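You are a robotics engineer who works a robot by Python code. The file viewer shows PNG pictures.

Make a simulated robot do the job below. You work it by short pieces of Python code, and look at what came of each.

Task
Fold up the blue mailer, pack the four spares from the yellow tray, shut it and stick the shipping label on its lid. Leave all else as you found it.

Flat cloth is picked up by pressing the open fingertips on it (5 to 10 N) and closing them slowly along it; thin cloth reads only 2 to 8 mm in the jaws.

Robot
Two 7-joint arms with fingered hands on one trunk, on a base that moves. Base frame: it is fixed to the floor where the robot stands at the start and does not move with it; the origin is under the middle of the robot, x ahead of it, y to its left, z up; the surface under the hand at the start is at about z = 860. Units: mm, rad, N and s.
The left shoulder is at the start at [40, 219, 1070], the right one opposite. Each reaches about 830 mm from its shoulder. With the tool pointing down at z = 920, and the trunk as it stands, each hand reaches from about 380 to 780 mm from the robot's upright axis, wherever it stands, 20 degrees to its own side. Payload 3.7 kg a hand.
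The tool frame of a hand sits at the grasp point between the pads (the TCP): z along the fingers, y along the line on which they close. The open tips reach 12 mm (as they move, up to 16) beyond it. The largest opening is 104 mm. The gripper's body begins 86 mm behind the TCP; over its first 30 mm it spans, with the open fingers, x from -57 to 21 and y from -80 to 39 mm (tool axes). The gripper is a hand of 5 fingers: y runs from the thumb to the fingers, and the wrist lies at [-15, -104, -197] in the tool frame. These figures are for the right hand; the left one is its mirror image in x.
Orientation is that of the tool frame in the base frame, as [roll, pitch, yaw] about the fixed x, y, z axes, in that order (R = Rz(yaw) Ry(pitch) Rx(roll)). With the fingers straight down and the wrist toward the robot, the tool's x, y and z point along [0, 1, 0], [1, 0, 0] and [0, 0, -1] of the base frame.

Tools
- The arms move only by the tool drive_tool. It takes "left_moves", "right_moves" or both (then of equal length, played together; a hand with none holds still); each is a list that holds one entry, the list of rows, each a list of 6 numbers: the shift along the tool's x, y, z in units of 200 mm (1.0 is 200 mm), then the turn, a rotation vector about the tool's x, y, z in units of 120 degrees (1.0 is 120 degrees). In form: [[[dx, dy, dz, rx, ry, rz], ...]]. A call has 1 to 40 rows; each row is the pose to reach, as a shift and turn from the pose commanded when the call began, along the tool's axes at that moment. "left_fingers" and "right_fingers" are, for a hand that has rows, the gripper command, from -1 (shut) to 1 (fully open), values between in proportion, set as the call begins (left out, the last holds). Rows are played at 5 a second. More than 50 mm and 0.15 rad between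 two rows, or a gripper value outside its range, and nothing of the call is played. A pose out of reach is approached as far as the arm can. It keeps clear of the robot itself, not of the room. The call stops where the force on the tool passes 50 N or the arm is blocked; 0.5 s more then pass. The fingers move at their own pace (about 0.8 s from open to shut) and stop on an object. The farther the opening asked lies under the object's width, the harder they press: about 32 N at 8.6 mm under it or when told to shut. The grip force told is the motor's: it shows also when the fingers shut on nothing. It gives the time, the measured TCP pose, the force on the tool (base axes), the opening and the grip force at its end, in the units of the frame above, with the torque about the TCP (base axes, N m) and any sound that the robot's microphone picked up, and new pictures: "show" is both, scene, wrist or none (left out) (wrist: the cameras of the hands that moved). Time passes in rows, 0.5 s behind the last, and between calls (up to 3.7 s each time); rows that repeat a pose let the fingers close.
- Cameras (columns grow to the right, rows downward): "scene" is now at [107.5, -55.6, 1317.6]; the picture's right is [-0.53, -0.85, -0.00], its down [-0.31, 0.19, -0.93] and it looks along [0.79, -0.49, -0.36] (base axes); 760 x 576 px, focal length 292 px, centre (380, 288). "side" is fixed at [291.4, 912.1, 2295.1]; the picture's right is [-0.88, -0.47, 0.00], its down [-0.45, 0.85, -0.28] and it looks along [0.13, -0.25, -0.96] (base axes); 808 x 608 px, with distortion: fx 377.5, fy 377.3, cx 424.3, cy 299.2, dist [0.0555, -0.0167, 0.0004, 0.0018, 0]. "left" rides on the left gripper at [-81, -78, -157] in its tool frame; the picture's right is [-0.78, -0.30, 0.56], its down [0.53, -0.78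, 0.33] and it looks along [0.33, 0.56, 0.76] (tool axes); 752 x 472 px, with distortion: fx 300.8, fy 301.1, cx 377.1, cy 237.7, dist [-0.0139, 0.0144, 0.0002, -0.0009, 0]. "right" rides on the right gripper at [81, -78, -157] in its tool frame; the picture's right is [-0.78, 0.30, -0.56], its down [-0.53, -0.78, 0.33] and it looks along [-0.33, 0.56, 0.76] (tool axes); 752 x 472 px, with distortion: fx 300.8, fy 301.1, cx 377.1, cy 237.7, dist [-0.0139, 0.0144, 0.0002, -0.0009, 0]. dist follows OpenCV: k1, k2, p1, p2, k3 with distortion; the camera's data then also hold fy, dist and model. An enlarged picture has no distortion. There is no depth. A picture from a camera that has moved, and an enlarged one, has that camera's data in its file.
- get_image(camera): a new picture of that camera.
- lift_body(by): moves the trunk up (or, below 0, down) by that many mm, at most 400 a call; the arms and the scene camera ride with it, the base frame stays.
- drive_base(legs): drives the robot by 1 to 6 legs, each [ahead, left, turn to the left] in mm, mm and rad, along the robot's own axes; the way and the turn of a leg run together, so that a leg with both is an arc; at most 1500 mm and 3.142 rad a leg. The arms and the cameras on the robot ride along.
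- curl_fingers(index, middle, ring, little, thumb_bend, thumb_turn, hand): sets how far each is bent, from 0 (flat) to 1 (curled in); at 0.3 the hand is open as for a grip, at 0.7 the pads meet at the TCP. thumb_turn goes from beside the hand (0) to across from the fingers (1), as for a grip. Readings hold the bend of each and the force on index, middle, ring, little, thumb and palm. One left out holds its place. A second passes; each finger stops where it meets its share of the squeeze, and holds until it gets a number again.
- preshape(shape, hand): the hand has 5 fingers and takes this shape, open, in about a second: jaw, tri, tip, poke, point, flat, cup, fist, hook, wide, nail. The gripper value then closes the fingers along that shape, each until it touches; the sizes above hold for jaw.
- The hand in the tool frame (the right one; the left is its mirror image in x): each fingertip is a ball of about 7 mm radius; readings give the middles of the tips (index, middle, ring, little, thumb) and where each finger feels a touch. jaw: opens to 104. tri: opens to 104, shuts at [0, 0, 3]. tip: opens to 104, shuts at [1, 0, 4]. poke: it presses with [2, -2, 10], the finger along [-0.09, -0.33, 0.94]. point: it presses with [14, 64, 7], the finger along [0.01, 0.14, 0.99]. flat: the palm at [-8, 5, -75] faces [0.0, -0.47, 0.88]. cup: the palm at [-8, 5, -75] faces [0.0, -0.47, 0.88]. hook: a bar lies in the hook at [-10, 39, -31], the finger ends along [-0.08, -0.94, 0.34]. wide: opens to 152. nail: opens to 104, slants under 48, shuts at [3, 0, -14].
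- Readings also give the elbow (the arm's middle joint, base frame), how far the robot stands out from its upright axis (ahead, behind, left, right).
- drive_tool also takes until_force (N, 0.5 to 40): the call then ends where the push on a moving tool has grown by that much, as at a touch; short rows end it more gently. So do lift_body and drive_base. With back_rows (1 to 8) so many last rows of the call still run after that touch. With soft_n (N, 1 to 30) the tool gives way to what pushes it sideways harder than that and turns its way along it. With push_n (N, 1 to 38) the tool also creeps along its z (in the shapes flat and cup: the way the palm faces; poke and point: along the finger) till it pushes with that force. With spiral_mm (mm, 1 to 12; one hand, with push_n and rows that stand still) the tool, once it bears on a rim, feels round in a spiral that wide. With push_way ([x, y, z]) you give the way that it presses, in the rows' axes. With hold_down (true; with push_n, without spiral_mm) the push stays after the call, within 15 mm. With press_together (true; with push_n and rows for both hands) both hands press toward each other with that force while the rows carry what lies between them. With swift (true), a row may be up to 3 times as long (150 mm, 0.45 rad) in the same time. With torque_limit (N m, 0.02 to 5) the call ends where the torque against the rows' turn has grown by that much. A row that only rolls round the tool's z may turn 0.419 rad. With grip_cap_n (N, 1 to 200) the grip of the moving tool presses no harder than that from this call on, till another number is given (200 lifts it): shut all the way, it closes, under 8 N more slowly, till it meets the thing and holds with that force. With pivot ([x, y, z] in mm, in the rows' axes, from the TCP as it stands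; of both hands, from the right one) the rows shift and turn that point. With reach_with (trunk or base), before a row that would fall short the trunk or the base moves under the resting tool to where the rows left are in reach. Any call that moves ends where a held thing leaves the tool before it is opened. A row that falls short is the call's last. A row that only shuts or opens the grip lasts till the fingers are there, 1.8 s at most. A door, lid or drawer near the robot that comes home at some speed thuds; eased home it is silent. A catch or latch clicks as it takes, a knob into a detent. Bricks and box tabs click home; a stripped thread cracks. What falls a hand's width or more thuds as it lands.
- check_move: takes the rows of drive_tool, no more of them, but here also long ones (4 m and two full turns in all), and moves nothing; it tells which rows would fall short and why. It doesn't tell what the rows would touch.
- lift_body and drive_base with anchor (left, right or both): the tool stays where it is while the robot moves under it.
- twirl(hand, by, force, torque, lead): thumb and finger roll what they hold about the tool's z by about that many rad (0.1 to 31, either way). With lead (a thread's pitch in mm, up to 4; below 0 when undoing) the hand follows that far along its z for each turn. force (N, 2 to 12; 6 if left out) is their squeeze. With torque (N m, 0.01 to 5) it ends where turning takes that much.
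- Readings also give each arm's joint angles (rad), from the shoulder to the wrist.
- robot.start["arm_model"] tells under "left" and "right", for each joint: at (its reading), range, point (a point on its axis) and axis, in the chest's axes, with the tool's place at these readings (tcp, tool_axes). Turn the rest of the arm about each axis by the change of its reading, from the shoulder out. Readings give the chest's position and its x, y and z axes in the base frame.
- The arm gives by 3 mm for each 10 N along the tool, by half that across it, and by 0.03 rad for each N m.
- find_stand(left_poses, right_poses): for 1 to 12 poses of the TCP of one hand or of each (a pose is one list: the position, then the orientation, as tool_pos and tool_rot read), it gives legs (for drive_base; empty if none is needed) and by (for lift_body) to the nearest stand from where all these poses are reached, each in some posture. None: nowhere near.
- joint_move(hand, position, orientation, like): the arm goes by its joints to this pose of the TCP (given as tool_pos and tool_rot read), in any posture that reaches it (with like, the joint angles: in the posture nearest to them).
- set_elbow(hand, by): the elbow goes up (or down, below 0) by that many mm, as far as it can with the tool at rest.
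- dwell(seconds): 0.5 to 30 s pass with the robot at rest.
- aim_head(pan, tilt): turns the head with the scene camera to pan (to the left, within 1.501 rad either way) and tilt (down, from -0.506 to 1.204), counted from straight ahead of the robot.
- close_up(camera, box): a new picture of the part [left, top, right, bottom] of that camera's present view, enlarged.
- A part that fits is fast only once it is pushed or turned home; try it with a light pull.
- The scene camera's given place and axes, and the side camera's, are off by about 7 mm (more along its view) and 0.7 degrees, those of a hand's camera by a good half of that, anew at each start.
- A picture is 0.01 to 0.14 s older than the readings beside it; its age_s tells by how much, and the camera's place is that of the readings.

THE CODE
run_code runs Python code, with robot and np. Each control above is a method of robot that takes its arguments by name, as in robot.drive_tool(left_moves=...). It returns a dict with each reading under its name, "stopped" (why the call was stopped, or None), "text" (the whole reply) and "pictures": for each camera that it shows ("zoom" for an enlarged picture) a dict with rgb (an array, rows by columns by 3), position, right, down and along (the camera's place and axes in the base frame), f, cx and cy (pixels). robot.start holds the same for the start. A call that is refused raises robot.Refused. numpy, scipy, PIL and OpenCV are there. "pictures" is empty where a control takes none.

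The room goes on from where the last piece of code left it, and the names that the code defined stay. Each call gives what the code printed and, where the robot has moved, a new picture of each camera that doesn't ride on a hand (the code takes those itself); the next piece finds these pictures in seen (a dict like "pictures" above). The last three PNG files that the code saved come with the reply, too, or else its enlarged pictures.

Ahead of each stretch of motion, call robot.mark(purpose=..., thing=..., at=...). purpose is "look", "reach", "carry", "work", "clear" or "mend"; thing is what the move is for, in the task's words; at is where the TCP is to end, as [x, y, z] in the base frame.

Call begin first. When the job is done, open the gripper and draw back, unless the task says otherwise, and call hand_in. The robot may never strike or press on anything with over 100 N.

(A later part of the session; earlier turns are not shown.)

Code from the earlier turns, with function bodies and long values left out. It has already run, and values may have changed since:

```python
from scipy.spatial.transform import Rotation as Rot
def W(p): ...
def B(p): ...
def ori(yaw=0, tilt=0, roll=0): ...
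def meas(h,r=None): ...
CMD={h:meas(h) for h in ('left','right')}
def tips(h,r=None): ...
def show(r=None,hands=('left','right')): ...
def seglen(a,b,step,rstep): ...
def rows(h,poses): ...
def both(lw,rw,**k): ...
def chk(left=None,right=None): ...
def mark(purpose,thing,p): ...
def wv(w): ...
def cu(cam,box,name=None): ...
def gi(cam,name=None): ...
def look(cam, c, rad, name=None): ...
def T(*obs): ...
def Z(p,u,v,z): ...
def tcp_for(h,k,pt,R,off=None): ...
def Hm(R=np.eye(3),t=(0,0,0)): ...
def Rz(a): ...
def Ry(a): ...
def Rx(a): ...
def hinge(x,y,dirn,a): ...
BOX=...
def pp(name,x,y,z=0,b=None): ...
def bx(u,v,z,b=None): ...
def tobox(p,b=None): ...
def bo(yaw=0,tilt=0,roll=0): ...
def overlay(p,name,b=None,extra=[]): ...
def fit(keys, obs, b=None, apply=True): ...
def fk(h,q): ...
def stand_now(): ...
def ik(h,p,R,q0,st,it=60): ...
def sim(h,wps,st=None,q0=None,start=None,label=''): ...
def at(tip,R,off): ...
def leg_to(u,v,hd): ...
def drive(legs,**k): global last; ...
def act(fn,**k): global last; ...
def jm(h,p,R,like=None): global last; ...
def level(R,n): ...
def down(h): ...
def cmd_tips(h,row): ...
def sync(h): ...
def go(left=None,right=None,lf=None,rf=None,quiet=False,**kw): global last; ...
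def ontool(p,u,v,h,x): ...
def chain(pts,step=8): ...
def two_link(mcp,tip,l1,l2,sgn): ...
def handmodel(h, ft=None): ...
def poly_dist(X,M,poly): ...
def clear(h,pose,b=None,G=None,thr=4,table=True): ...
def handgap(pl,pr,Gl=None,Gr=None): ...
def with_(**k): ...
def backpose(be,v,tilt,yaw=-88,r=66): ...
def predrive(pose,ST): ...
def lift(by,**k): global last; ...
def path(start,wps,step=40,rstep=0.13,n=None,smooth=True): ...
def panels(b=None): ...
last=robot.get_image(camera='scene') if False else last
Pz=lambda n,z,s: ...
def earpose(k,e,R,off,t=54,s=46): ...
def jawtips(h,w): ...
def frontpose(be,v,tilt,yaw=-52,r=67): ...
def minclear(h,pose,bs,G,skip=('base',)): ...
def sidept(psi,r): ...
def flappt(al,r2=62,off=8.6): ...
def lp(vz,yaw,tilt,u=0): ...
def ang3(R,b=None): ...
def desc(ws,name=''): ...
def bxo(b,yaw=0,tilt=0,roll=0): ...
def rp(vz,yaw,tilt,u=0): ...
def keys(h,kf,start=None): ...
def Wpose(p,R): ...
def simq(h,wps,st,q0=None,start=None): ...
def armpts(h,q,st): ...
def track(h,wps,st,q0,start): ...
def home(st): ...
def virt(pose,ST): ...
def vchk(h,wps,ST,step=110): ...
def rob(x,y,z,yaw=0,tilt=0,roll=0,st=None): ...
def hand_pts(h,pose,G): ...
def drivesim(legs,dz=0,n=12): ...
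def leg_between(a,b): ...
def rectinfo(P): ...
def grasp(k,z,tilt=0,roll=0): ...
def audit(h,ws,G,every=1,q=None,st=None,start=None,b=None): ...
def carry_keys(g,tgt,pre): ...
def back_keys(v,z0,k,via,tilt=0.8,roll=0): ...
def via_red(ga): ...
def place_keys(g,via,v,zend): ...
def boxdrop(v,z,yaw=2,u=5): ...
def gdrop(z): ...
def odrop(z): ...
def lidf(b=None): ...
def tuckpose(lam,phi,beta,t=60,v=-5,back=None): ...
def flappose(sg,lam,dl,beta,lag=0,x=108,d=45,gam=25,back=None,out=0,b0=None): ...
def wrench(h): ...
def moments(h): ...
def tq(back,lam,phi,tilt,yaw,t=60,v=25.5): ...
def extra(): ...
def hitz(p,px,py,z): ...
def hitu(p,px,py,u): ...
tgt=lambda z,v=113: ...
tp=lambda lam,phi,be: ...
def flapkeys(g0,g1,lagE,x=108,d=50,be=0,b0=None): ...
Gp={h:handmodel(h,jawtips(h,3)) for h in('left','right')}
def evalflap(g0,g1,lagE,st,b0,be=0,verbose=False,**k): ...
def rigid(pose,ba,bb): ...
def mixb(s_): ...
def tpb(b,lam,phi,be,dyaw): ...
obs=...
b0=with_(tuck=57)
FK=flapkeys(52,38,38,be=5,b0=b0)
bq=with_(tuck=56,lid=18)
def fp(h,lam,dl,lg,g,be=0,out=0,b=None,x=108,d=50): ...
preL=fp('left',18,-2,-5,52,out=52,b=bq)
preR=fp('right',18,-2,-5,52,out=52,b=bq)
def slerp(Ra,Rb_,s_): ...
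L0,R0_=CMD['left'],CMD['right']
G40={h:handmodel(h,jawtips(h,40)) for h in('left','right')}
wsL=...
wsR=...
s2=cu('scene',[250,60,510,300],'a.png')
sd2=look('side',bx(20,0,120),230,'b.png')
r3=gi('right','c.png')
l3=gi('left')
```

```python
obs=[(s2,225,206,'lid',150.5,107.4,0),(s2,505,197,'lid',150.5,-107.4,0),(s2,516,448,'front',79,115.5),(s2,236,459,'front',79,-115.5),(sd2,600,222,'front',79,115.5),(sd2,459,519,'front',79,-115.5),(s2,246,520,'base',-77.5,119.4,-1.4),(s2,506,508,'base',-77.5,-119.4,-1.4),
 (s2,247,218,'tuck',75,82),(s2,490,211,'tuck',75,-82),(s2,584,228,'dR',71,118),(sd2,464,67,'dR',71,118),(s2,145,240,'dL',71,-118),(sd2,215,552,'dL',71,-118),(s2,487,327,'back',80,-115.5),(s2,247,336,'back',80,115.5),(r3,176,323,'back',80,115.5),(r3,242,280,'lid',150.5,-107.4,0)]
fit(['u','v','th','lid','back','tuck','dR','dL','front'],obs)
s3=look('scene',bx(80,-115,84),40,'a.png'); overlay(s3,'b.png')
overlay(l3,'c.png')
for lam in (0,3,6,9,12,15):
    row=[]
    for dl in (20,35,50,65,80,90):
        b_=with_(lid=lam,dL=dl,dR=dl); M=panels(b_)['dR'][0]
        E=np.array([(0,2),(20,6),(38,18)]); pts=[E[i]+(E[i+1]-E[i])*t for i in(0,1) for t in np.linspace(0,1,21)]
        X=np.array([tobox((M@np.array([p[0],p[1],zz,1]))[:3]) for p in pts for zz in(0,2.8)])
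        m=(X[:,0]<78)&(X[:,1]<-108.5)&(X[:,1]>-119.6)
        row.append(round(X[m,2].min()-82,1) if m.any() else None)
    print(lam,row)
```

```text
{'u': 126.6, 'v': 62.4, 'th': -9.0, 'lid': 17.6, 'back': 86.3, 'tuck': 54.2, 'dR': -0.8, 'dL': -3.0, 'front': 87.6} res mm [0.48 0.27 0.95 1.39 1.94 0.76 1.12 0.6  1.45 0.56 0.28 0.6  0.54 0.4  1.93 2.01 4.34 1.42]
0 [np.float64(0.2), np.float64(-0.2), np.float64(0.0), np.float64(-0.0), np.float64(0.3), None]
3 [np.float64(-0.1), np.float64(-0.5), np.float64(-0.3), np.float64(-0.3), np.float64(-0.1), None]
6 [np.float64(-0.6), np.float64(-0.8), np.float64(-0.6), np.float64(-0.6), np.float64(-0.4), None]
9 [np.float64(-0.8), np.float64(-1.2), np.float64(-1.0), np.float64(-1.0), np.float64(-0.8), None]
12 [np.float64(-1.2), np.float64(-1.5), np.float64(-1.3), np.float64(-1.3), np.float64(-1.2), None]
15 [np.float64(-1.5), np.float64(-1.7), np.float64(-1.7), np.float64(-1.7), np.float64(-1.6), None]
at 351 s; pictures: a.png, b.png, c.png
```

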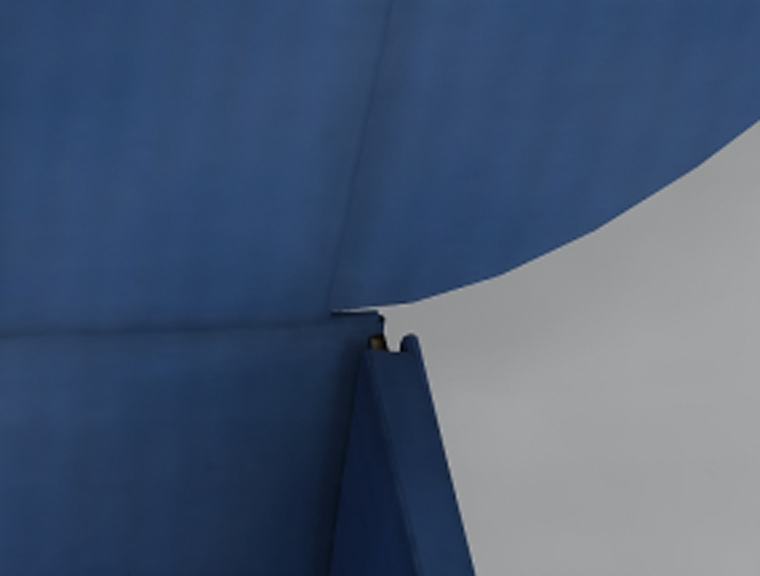

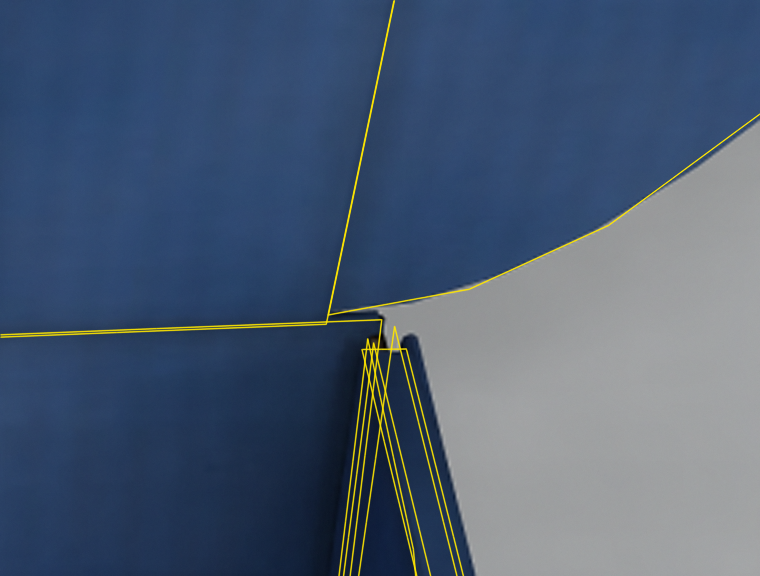

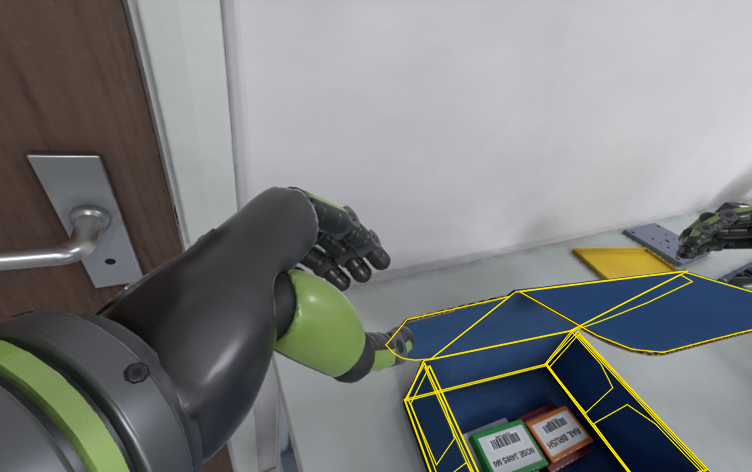

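```python
XF,DF=107,42
def fp(h,lam,dl,lg,g,be=0,out=0,dz=0):
    p,R=flappose(1 if h=='left' else -1,lam,dl,be,lag=lg,x=XF,d=DF,gam=g,out=out)[0]; return (p+[0,0,dz],R)
H2=('left','right'); d0={'left':BOX['dL'],'right':BOX['dR']}; l0=BOX['lid']
gr={h:fp(h,l0,d0[h],-5,52) for h in H2}
wa={h:keys(h,[(3,fp(h,l0,d0[h],-5,52,out=22)),(6,gr[h])]) for h in H2}
for h in H2: print(h,[minclear(h,w_,[panels()],G40[h]) for w_ in wa[h]])
KA=[(10,16,-13,52,0,0,-0.5),(4,40,-3,52,1,0,-1)]
KB=[(4,70,20,52,3,0,-1),(5,96,36,52,5,0,-0.5)]
KC=[(25,95,36,45,5,0,0),(46,94,36,36,5,0,0)]
for k in KA+KB+KC:
    b_=with_(lid=k[0],dL=k[1],dR=k[1])
    print(k,[minclear(h,fp(h,*k),[panels(b_)],Gp[h],skip=('base','dL' if h=='left' else 'dR')) for h in H2],handgap(fp('left',*k),fp('right',*k),Gp['left'],Gp['right']),clear('right',fp('right',*k),b_,Gp['right'],3))
al={h:[gr[h]]+[fp(h,*k) for k in KA+KB+KC] for h in H2}
for h in H2: sim(h,al[h])
chk(left=al['left'],right=al['right'])
```

```text
left [(20.8, 'dL'), (19.3, 'dL'), (18.0, 'dL'), (18.0, 'dL'), (17.9, 'dL'), (17.8, 'dL')]
right [(20.2, 'dR'), (18.4, 'dR'), (18.0, 'dR'), (17.0, 'dR'), (16.9, 'dR'), (17.8, 'dR')]
(10, 16, -13, 52, 0, 0, -0.5) [(32.2, 'lid'), (32.2, 'lid')] (272, 'thumb', 'thumb') ['index-dR 1', 'middle-dR -2', 'ring-dR -3', 'little-dR 2', 'thumb-dR 1']
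(4, 40, -3, 52, 1, 0, -1) [(30.5, 'lid'), (30.5, 'lid')] (239, 'camera', 'camera') ['index-dR 0', 'middle-dR -0', 'ring-dR 0', 'thumb-dR 1']
(4, 70, 20, 52, 3, 0, -1) [(26.8, 'lid'), (26.8, 'lid')] (187, 'camera', 'camera') ['index-dR -2', 'middle-dR 1', 'thumb-dR 0']
(5, 96, 36, 52, 5, 0, -0.5) [(24.8, 'lid'), (24.8, 'lid')] (123, 'camera', 'camera') ['index-dR -5', 'middle-dR 2', 'thumb-dR -1']
(25, 95, 36, 45, 5, 0, 0) [(24.5, 'lid'), (24.5, 'lid')] (105, 'camera', 'camera') ['index-dR -5', 'middle-dR 2', 'thumb-dR -1']
(46, 94, 36, 36, 5, 0, 0) [(19.5, 'sL'), (19.5, 'sR')] (78, 'camera', 'camera') ['index-dR -5', 'thumb-dR -1']
 left [ 208.34  203.02 1047.41] q [0.88, 0.63, -0.55, 1.44, 1.25, -0.78, 0.6] margin 1.03 j2 worst 0 elbow [-133.96  523.79 1024.59] wrist [ 102.18  382.95 1127.41]
 left [ 207.57  201.25 1047.54] q [0.79, 0.54, -0.52, 1.71, 0.47, -1.02, 1.48] margin 0.81 j4 worst 0 elbow [-142.46  501.42  996.93] wrist [  42.39  322.11 1137.8 ]
 left [ 201.74  193.57 1048.94] q [0.84, 0.42, -0.55, 1.74, 0.25, -1.33, 1.71] margin 0.68 j6 worst 0 elbow [-130.19  463.45  995.47] wrist [  24.7   275.02 1158.78]
 left [ 186.48  177.84 1048.88] q [0.84, 0.35, -0.58, 1.78, 0.13, -1.46, 1.82] margin 0.55 j6 worst 0 elbow [-129.27  441.77  990.17] wrist [   4.36  243.78 1160.8 ]
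 left [ 179.16  159.77 1048.58] q [0.85, 0.25, -0.64, 1.76, -0.05, -1.58, 1.96] margin 0.42 j6 worst 0 elbow [-127.47  408.46  987.54] wrist [ -11.05  200.62 1159.05]
 left [ 145.62  165.75 1027.12] q [0.67, 0.34, -0.77, 1.94, -0.35, -1.43, 2.11] margin 0.58 j4 worst 0 elbow [-166.06  444.25  949.75] wrist [ -65.97  205.41 1087.98]
 left [120.57 170.31 993.11] q [0.51, 0.38, -0.89, 1.92, -0.77, -1.29, 2.33] margin 0.60 j4 worst 0 elbow [-205.33  464.67  923.09] wrist [-100.62  202.29 1002.85]
 right [ 159.04  -96.41 1047.  ] q [0.99, 0.61, -0.66, 1.27, 1.48, -0.74, 0.41] margin 1.01 j2 worst 0 elbow [-284.69 -248.62 1046.11] wrist [  -2.89 -229.4  1125.63]
 right [ 160.5   -94.71 1047.54] q [0.93, 0.62, -0.71, 1.57, 0.69, -0.85, 1.43] margin 0.94 j4 worst 0 elbow [-293.36 -248.25 1034.03] wrist [ -34.03 -158.49 1137.94]
 right [ 157.34  -85.6  1048.94] q [0.96, 0.52, -0.7, 1.64, 0.44, -1.16, 1.72] margin 0.84 j6 worst 0 elbow [-272.26 -225.89 1030.33] wrist [ -36.21 -108.2  1158.91]
 right [ 147.71  -65.91 1048.88] q [0.95, 0.47, -0.72, 1.71, 0.32, -1.3, 1.86] margin 0.71 j6 worst 0 elbow [-264.4  -211.48 1023.31] wrist [ -45.85  -72.19 1160.94]
 right [ 146.36  -46.46 1048.58] q [0.95, 0.37, -0.77, 1.72, 0.15, -1.45, 2.02] margin 0.55 j6 worst 0 elbow [-248.85 -185.03 1016.94] wrist [ -47.13  -26.38 1159.2 ]
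 right [ 112.63  -41.74 1027.12] q [0.76, 0.46, -0.85, 1.91, -0.19, -1.31, 2.18] margin 0.60 j4 worst 0 elbow [-297.46 -201.93  978.26] wrist [-100.84  -13.86 1088.13]
 right [ 87.39 -38.31 993.11] q [0.57, 0.49, -0.94, 1.91, -0.66, -1.18, 2.4] margin 0.60 j7 worst 0 elbow [-340.76 -198.94  945.12] wrist [-132.86   -0.12 1003.  ]
every row is in reach
left fingertips at the last pose, as now bent (base frame): [[401.0, 1261.0, 1006.0], [398.0, 1268.0, 991.0], [392.0, 1276.0, 977.0], [381.0, 1288.0, 968.0], [375.0, 1217.0, 983.0]]
right fingertips at the last pose, as now bent (base frame): [[413.0, 1014.0, 1007.0], [411.0, 1006.0, 991.0], [407.0, 998.0, 977.0], [396.0, 984.0, 968.0], [383.0, 1054.0, 983.0]]
at 351 s; pictures: scene, side
```

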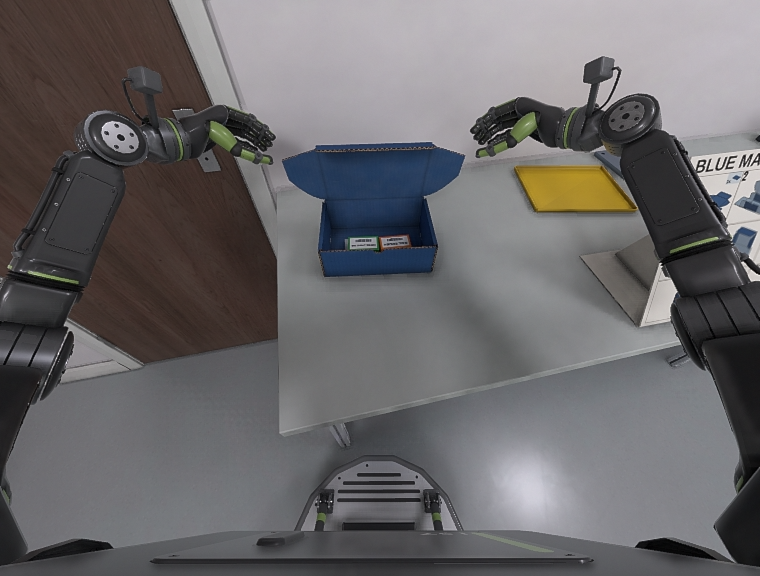

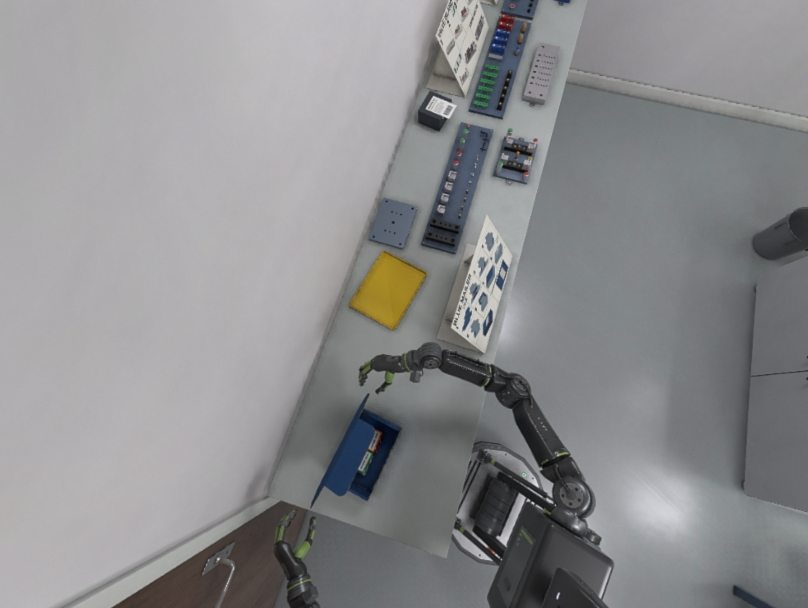

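```python
mark('reach','blue mailer dust flaps',gr['right'][0])
go(left=wa['left'],right=wa['right'],lf=wv(26),rf=wv(26),grip_cap_n=24); print(extra())
for h in H2:
    p_,R_=meas(h); M=panels()['dL' if h=='left' else 'dR'][0]
    print(h,np.round([(np.linalg.inv(M)@np.r_[p_+R_@np.array(t),1])[:3] for t in last[h+'_fingertips']],1))
r3=gi('right'); l3=gi('left'); overlay(r3,'a.png'); overlay(l3,'b.png')
```

```text
t 353.0 stopped: None chest z 1179.0 []
  left p [ 206.99  202.29 1046.1 ] err [-1.11 -0.44 -1.3 ] 0.3 F [-0.42 -0.53 -0.2 ] w 25.7 elbow [-136.15  520.87 1022.2 ] ff [0.0, 0.0, 0.0, 0.1, 0.1, 0.1]
     q [0.873, 0.632, -0.538, 1.449, 1.251, -0.787, 0.609]
  right p [ 158.56  -95.5  1046.8 ] err [-0.33  0.88 -0.28] 0.4 F [ 0.41  0.02 -0.1 ] w 23.6 elbow [-286.39 -254.81 1051.4 ] ff [0.0, 0.0, 0.0, 0.1, 0.0, 0.1]
     q [0.995, 0.618, -0.684, 1.293, 1.48, -0.738, 0.435]
  TEXT: left joints allow a turn about the tool's z of: [1.222, -2.094] | right joints allow a turn about the tool's z of: [1.92, -1.047]
[]
left [[  37.7 -109.7  -18.5]
 [  48.4  -96.1  -17.7]
 [  62.4  -85.6  -17.7]
 [  81.3  -82.6  -18.1]
 [  39.6 -105.8   22.1]]
right [[ 37.5 110.3 -19.3]
 [ 49.3  97.9 -18.2]
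 [ 62.2  86.5 -17.2]
 [ 81.9  81.9 -19.4]
 [ 39.6 107.7  20.5]]
at 353 s; pictures: scene, side, a.png, b.png
```

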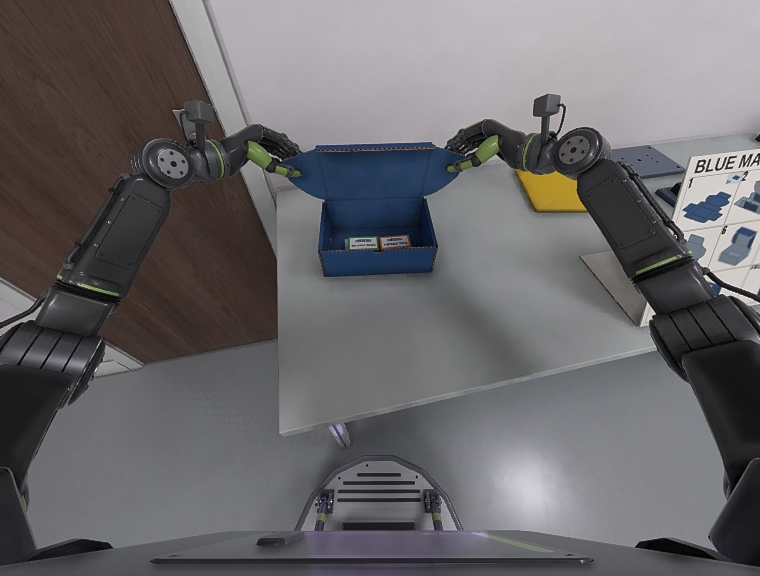

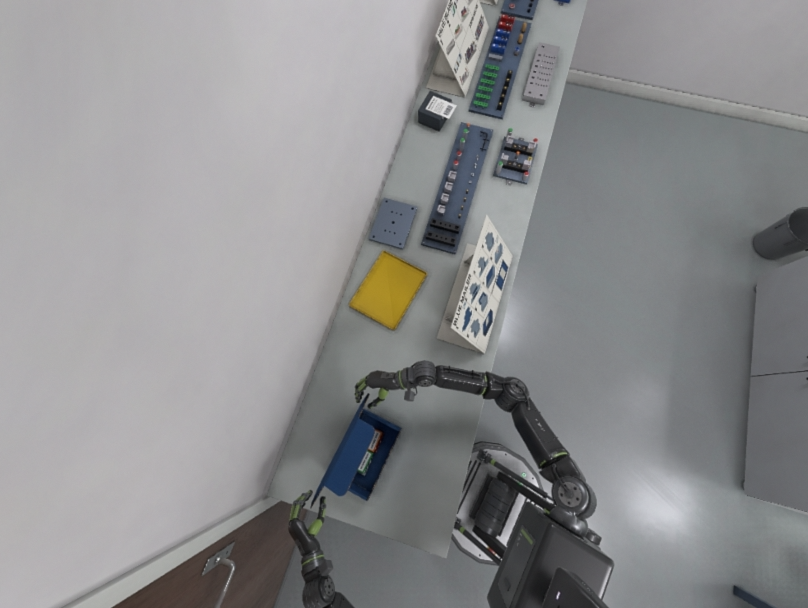

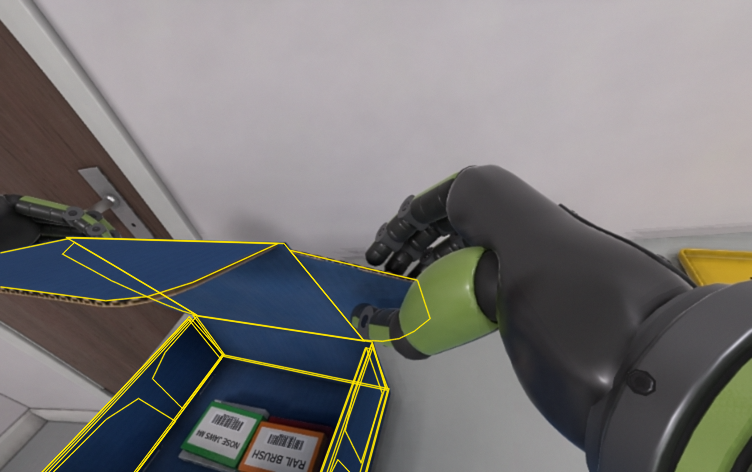

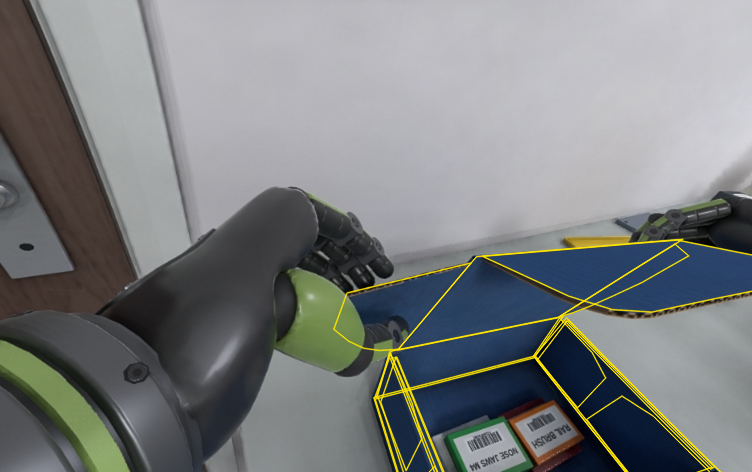

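```python
w2={h:keys(h,[(5,CMD[h]),(9,fp(h,*KA[0])),(13,fp(h,*KA[1]))]) for h in H2}
mark('work','blue mailer dust flaps',fp('right',*KB[1])[0])
go(left=w2['left'],right=w2['right'],lf=-1,rf=-1); print(extra())
b_=with_(lid=4,dL=40,dR=40)
for h in H2:
    p_,R_=meas(h); M=panels(b_)['dL' if h=='left' else 'dR'][0]
    print(h,wrench(h),np.round([(np.linalg.inv(M)@np.r_[p_+R_@np.array(t),1])[:3] for t in last[h+'_fingertips']],1).tolist())
r3=gi('right'); l3=gi('left'); overlay(r3,'a.png',b_); overlay(l3,'b.png',b_)
sd2=look('side',bx(20,0,120),230); overlay(sd2,'c.png',b_)
```

```text
!! step too long left 3.4 0.163
!! step too long right 3.4 0.151
Traceback (most recent call last):
  File "code224", line 3, in <module>
    go(left=w2['left'],right=w2['right'],lf=-1,rf=-1); print(extra())
    ~~^^^^^^^^^^^^^^^^^^^^^^^^^^^^^^^^^^^^^^^^^^^^^^^
  File "code39", line 13, in go
    last=robot.drive_tool(**kw)
Refused: row 8 steps farther than a row can; nothing moved
at 353 s; pictures: scene, side
```

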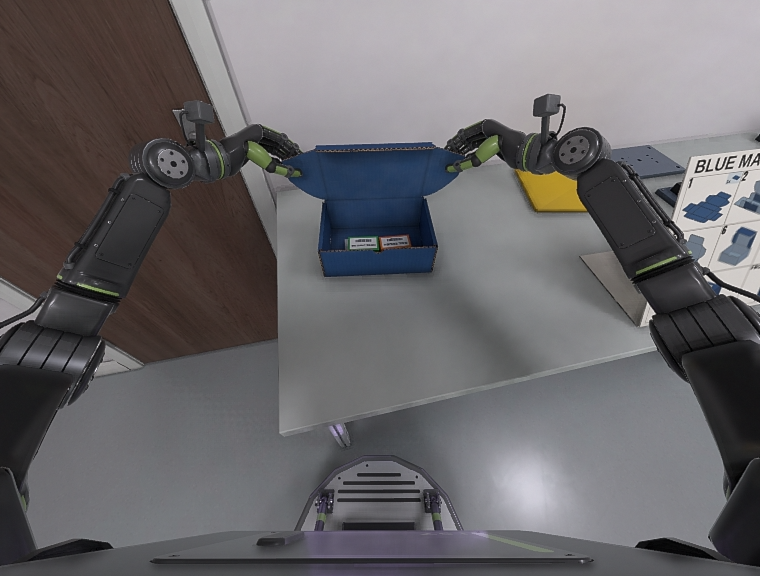

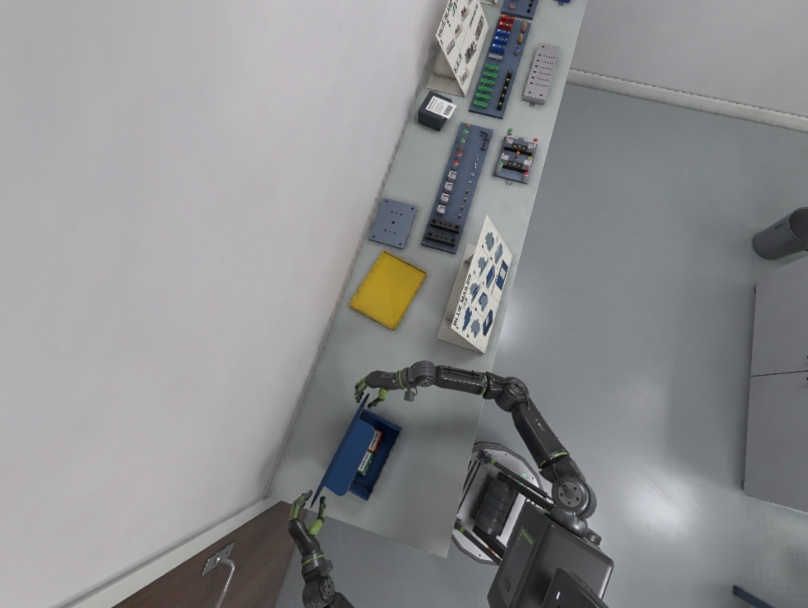

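```python
w2={h:keys(h,[(5,CMD[h]),(10,fp(h,*KA[0])),(14,fp(h,*KA[1]))]) for h in H2}
go(left=w2['left'],right=w2['right'],lf=-1,rf=-1); print(extra())
b_=with_(lid=4,dL=40,dR=40)
def ontips(b_):
  for h in H2:
    p_,R_=meas(h); M=panels(b_)['dL' if h=='left' else 'dR'][0]
    print(h,wrench(h),np.round([(np.linalg.inv(M)@np.r_[p_+R_@np.array(t),1])[:3] for t in last[h+'_fingertips']],1).tolist())
ontips(b_)
r3=gi('right'); l3=gi('left'); overlay(r3,'a.png',b_); overlay(l3,'b.png',b_)
sd2=look('side',bx(20,0,120),230); overlay(sd2,'c.png',b_)
```

```text
t 357.5 stopped: None chest z 1179.0 []
  left p [ 201.76  194.4  1050.  ] err [0.08 0.75 0.99] 0.6 F [-0.19  1.06  1.8 ] w 0.1 elbow [-133.24  455.79  991.1 ] ff [8.7, 8.5, 5.6, 0.0, 22.6, 0.0]
     q [0.817, 0.403, -0.506, 1.759, 0.229, -1.342, 1.677]
  right p [ 156.18  -87.85 1047.5 ] err [-0.88 -2.05 -1.62] 0.4 F [ 0.83 -3.34  1.7 ] w 0.0 elbow [-271.19 -229.59 1027.8 ] ff [17.0, 6.7, 4.9, 0.0, 26.7, 0.0]
     q [0.951, 0.515, -0.698, 1.655, 0.428, -1.176, 1.721]
  TEXT: left joints allow a turn about the tool's z of: [6.283, -1.92] | right joints allow a turn about the tool's z of: [2.094, -2.618]
[]
left (array([-0.35,  1.02,  1.8 ]), array([ 0.13, -0.16, -0.15])) [[40.6, -110.2, -4.6], [48.6, -97.2, -4.4], [61.9, -86.0, -4.2], [81.0, -83.3, -0.4], [42.5, -108.0, 8.0]]
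right (array([ 1.35, -3.17,  1.7 ]), array([-0.03,  0.01,  0.  ])) [[36.3, 113.3, -6.2], [50.5, 94.6, -6.8], [62.4, 83.2, -8.2], [83.7, 80.9, -2.0], [44.8, 104.6, 5.0]]
at 358 s; pictures: scene, side, a.png, b.png, c.png
```

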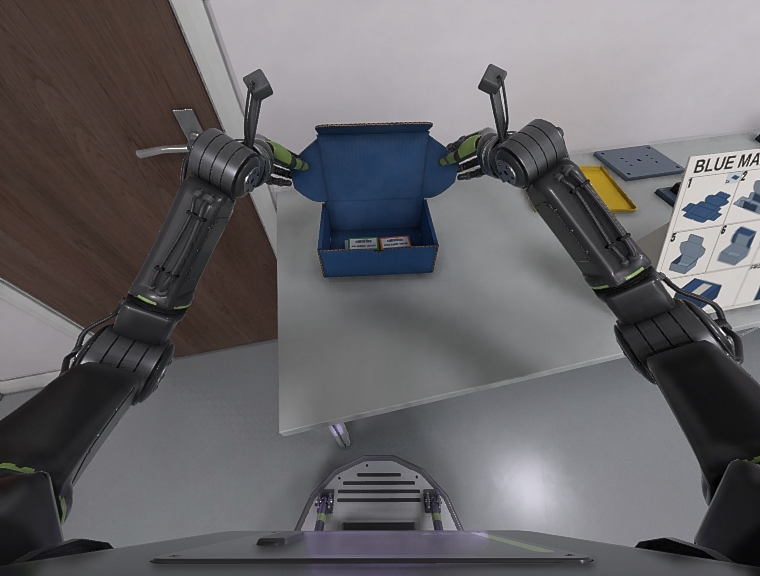

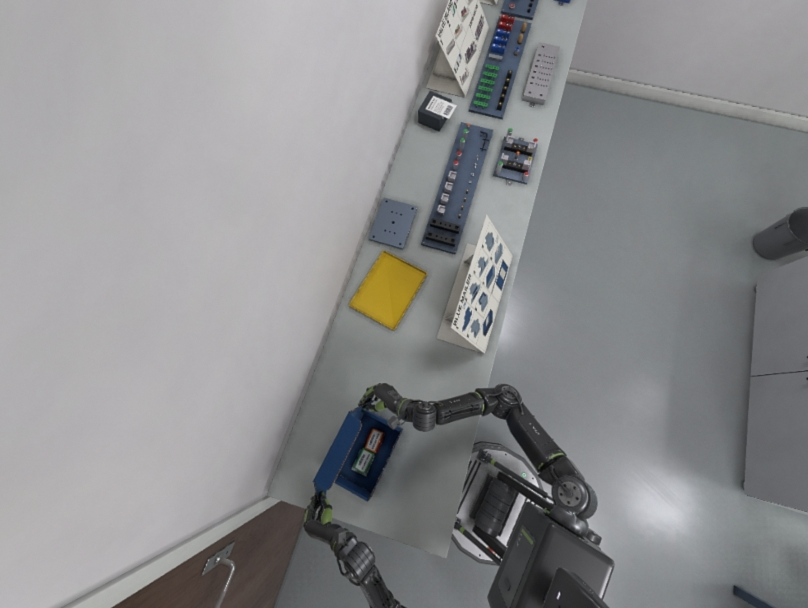

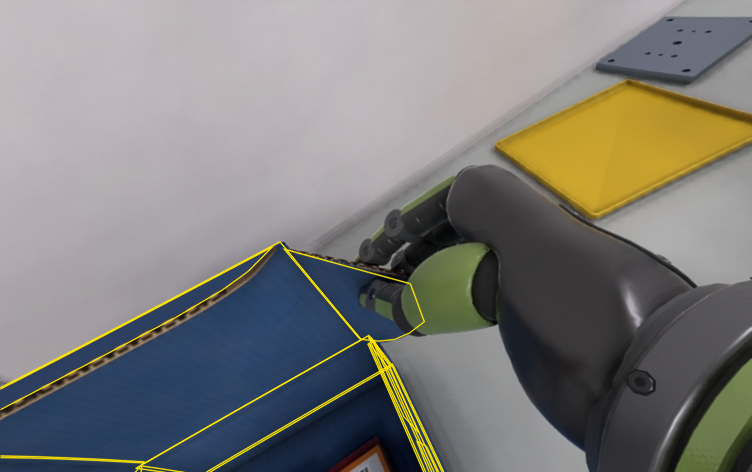

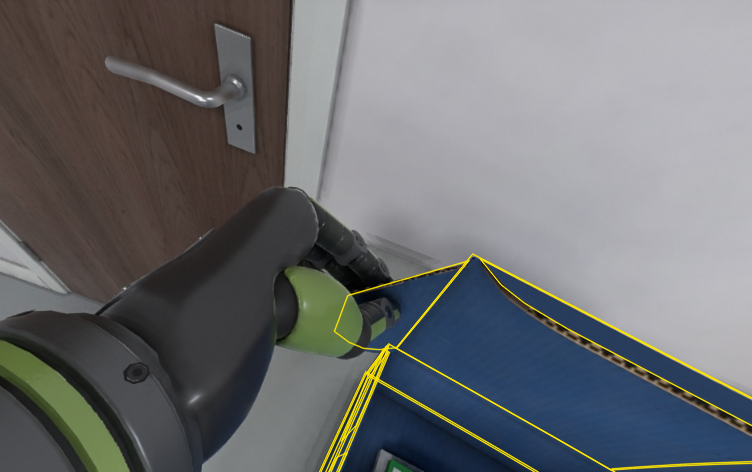

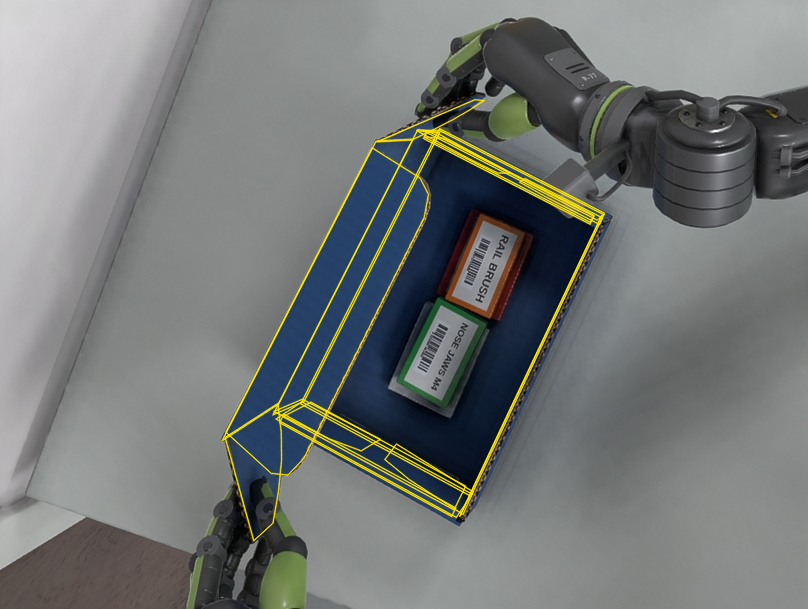

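```python
w3={h:keys(h,[(4,fp(h,*KB[0])),(8,fp(h,*KB[1]))]) for h in H2}
go(left=w3['left'],right=w3['right'],grip_cap_n=11); print(extra())
b_=with_(lid=5,dL=96,dR=96)
ontips(b_)
r3=gi('right'); l3=gi('left'); overlay(r3,'a.png',b_); overlay(l3,'b.png',b_)
sd2=look('side',bx(20,0,120),200,'c.png')
```

```text
t 359.7 stopped: None chest z 1179.3 []
  left p [ 180.59  168.49 1048.2 ] err [ 1.6   8.9  -0.48] 1.5 F [ 1.72 11.59 -0.5 ] w 1.2 elbow [-128.43  405.64  983.7 ] ff [15.1, 9.0, 0.1, 0.0, 12.8, 0.0]
     q [0.838, 0.243, -0.611, 1.782, -0.079, -1.604, 1.929]
  right p [ 146.35  -54.32 1048.8 ] err [-0.29 -7.87  0.09] 1.8 F [ -2.33 -12.08   1.8 ] w 0.0 elbow [-253.58 -182.6  1013.9 ] ff [19.0, 6.0, 0.0, 0.1, 12.9, 0.0]
     q [0.941, 0.354, -0.752, 1.73, 0.106, -1.478, 2.014]
  TEXT: left joints allow a turn about the tool's z of: [6.283, -1.047] | right joints allow a turn about the tool's z of: [1.745, -6.283]
[]
left (array([-0.13, 11.72, -0.5 ]), array([0.22, 0.01, 0.45])) [[31.2, -109.8, -13.2], [42.2, -96.4, -15.8], [56.3, -85.3, -21.5], [70.7, -82.7, -33.4], [45.8, -108.7, -1.7]]
right (array([ -0.4, -12.3,   1.8]), array([-0.17, -0.1 , -0.45])) [[28.3, 110.3, -13.3], [39.7, 97.0, -17.7], [53.0, 85.9, -22.2], [69.6, 82.9, -33.4], [42.7, 108.8, -2.0]]
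at 360 s; pictures: scene, side, a.png, b.png, c.png
```

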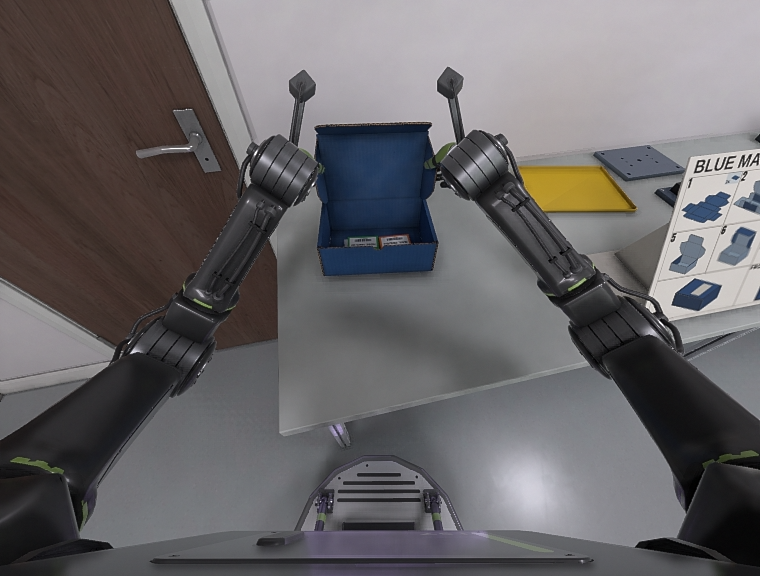

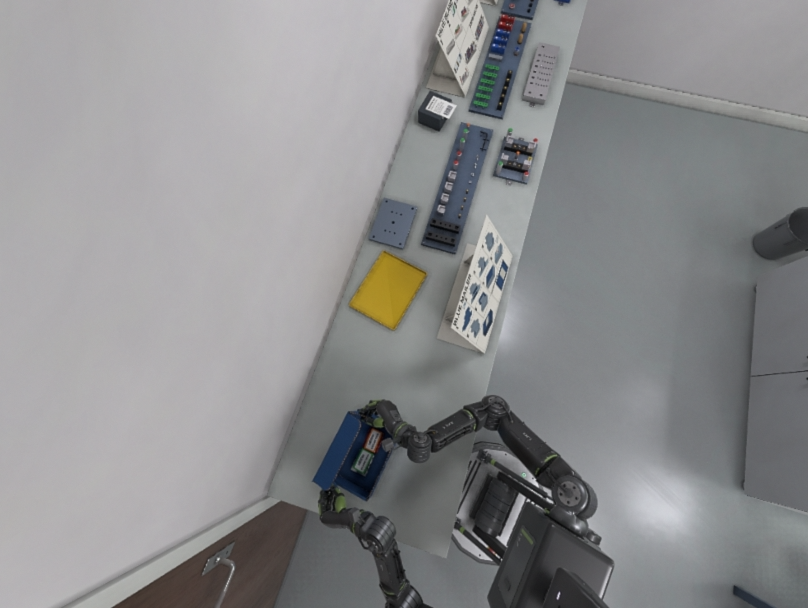

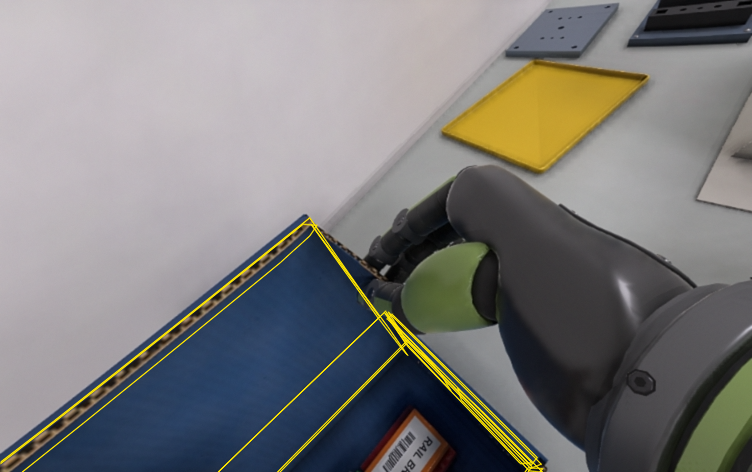

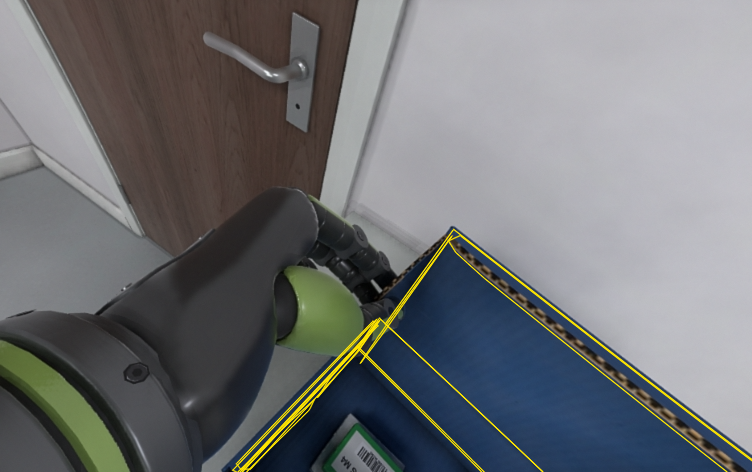

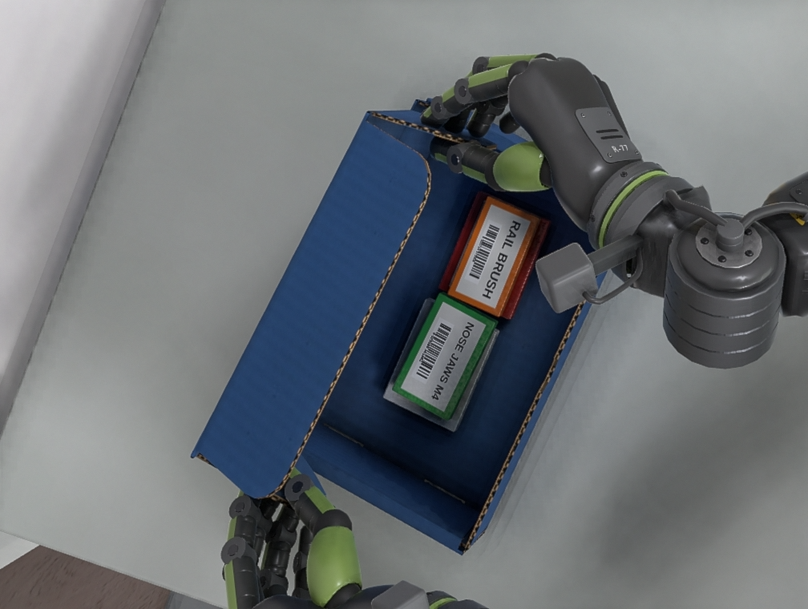

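```python
K2=(5,101,35,52,5,0,-0.5)
print(handgap(fp('left',*K2),fp('right',*K2),Gp['left'],Gp['right']))
w3={h:keys(h,[(3,fp(h,*K2))]) for h in H2}
go(left=w3['left'],right=w3['right'],grip_cap_n=5); print(extra())
b_=with_(lid=5,dL=94,dR=94)
ontips(b_)
r3=gi('right'); l3=gi('left')
sd2=look('side',bx(20,0,120),200,'c.png'); s2=cu('scene',[290,100,470,290],'a.png'); overlay(s2,'b.png',b_)
```

```text
(82, 'flange', 'flange')
t 360.8 stopped: None chest z 1178.5 []
  left p [ 180.76  161.51 1048.2 ] err [ 1.75  5.97 -0.28] 1.2 F [ 0.49  8.17 -1.4 ] w 0.2 elbow [-130.79  386.1   986.1 ] ff [12.2, 4.7, 0.1, 0.1, 8.2, 0.0]
     q [0.855, 0.183, -0.639, 1.74, -0.178, -1.674, 1.998]
  right p [ 145.49  -49.14 1049.4 ] err [-2.12 -6.48  0.88] 1.4 F [-1.89 -9.    0.5 ] w 0.0 elbow [-239.57 -171.85 1014.2 ] ff [13.9, 2.8, 0.0, 0.0, 7.7, 0.1]
     q [0.965, 0.305, -0.791, 1.71, 0.03, -1.573, 2.103]
  TEXT: left joints allow a turn about the tool's z of: [6.283, -1.047] | right joints allow a turn about the tool's z of: [1.571, -6.283]
[]
left (array([-0.8 ,  8.15, -1.4 ]), array([0.16, 0.01, 0.33])) [[31.4, -109.2, -6.5], [41.7, -96.0, -8.7], [57.9, -85.6, -10.3], [73.1, -82.4, -20.6], [44.6, -107.2, 7.2]]
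right (array([-0.45, -9.19,  0.5 ]), array([-0.11, -0.03, -0.31])) [[31.1, 110.0, -8.3], [43.1, 97.6, -11.5], [56.9, 86.5, -14.1], [74.8, 83.4, -23.0], [45.0, 106.5, 5.4]]
at 361 s; pictures: scene, side, c.png, a.png, b.png
```

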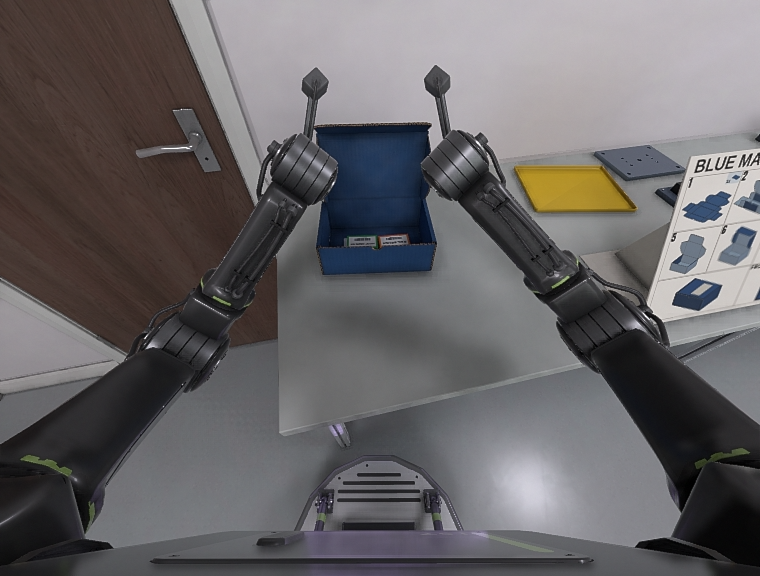

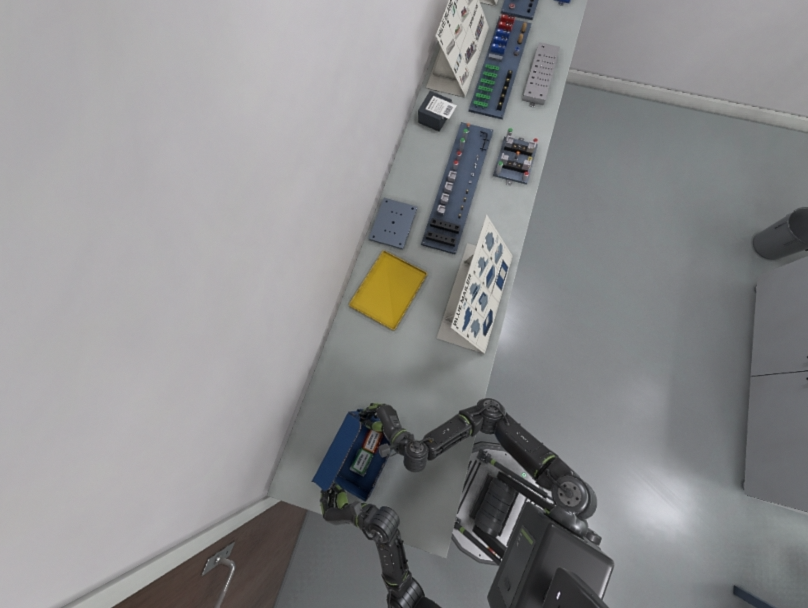

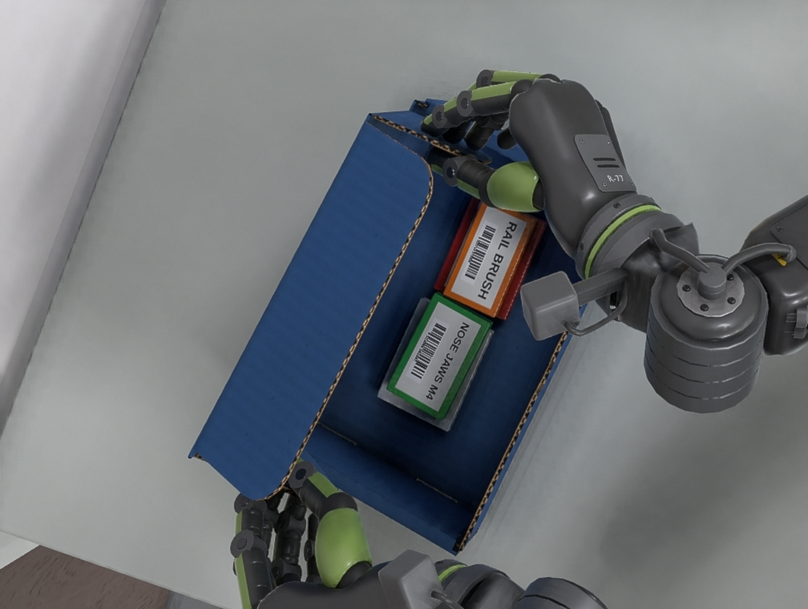

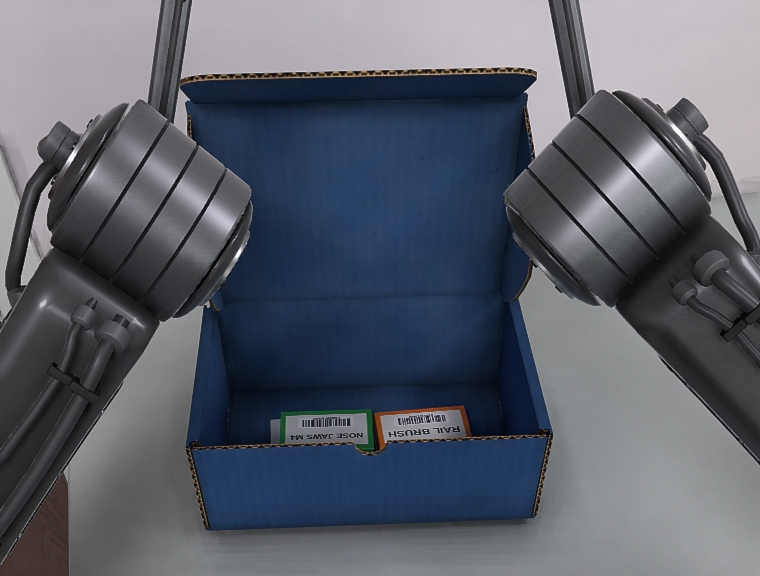

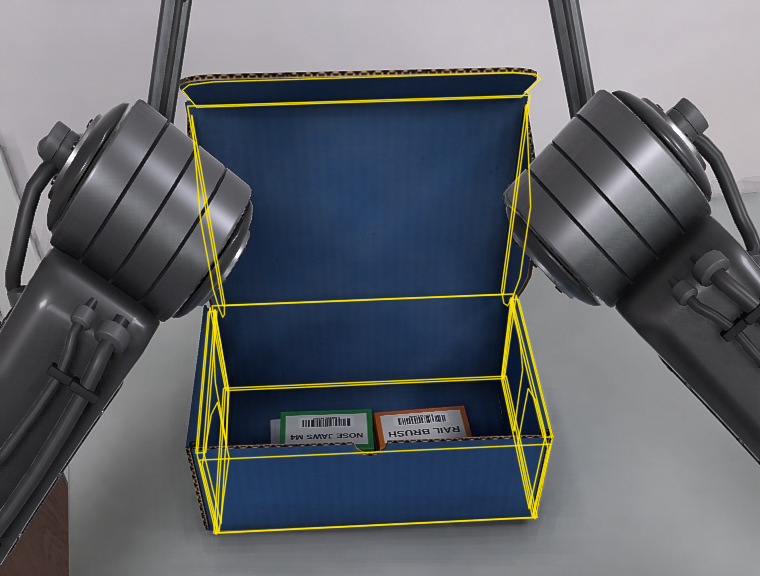

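```python
sd3=look('side',bx(60,-108,190),75,'a.png')
s3=look('scene',bx(70,-112,95),45,'b.png')
s4=look('scene',bx(70,112,95),45,'c.png')
obs=[(s2,187,104,'lid',150.5,107.4),(s2,527,93,'lid',150.5,-107.4),(s2,547,433,'front',79,115.5),(s2,193,446,'front',79,-115.5),(sd2,457,549,'front',79,-115.5),(s2,206,530,'base',-77.5,119.4,-1.4),(s2,533,518,'base',-77.5,-119.4,-1.4),(sd2,369,114,'lid',150.5,-107.4,0),(sd2,190,457,'lid',150.5,107.4,0),(s2,222,301,'lid',0,107.4),(s2,503,294,'lid',0,-107.4)]
fit(['u','v','th','lid','back','z','ry'],obs,b=with_(lid=5),apply=False)
fit(['u','v','th','lid','back'],obs,b=with_(lid=5),apply=False)
```

```text
{'u': 125.3, 'v': 65.0, 'th': -9.9, 'lid': 8.4, 'back': 85.7, 'z': 3.9, 'ry': 3.0} res mm [0.79 0.94 1.06 0.77 0.67 1.18 2.26 0.9  1.14 0.87 1.46]
{'u': 132.6, 'v': 63.8, 'th': -9.8, 'lid': 2.3, 'back': 88.7} res mm [1.36 0.37 4.69 3.91 3.36 2.26 1.93 0.91 0.65 1.05 1.53]
at 361 s; pictures: a.png, b.png, c.png
```

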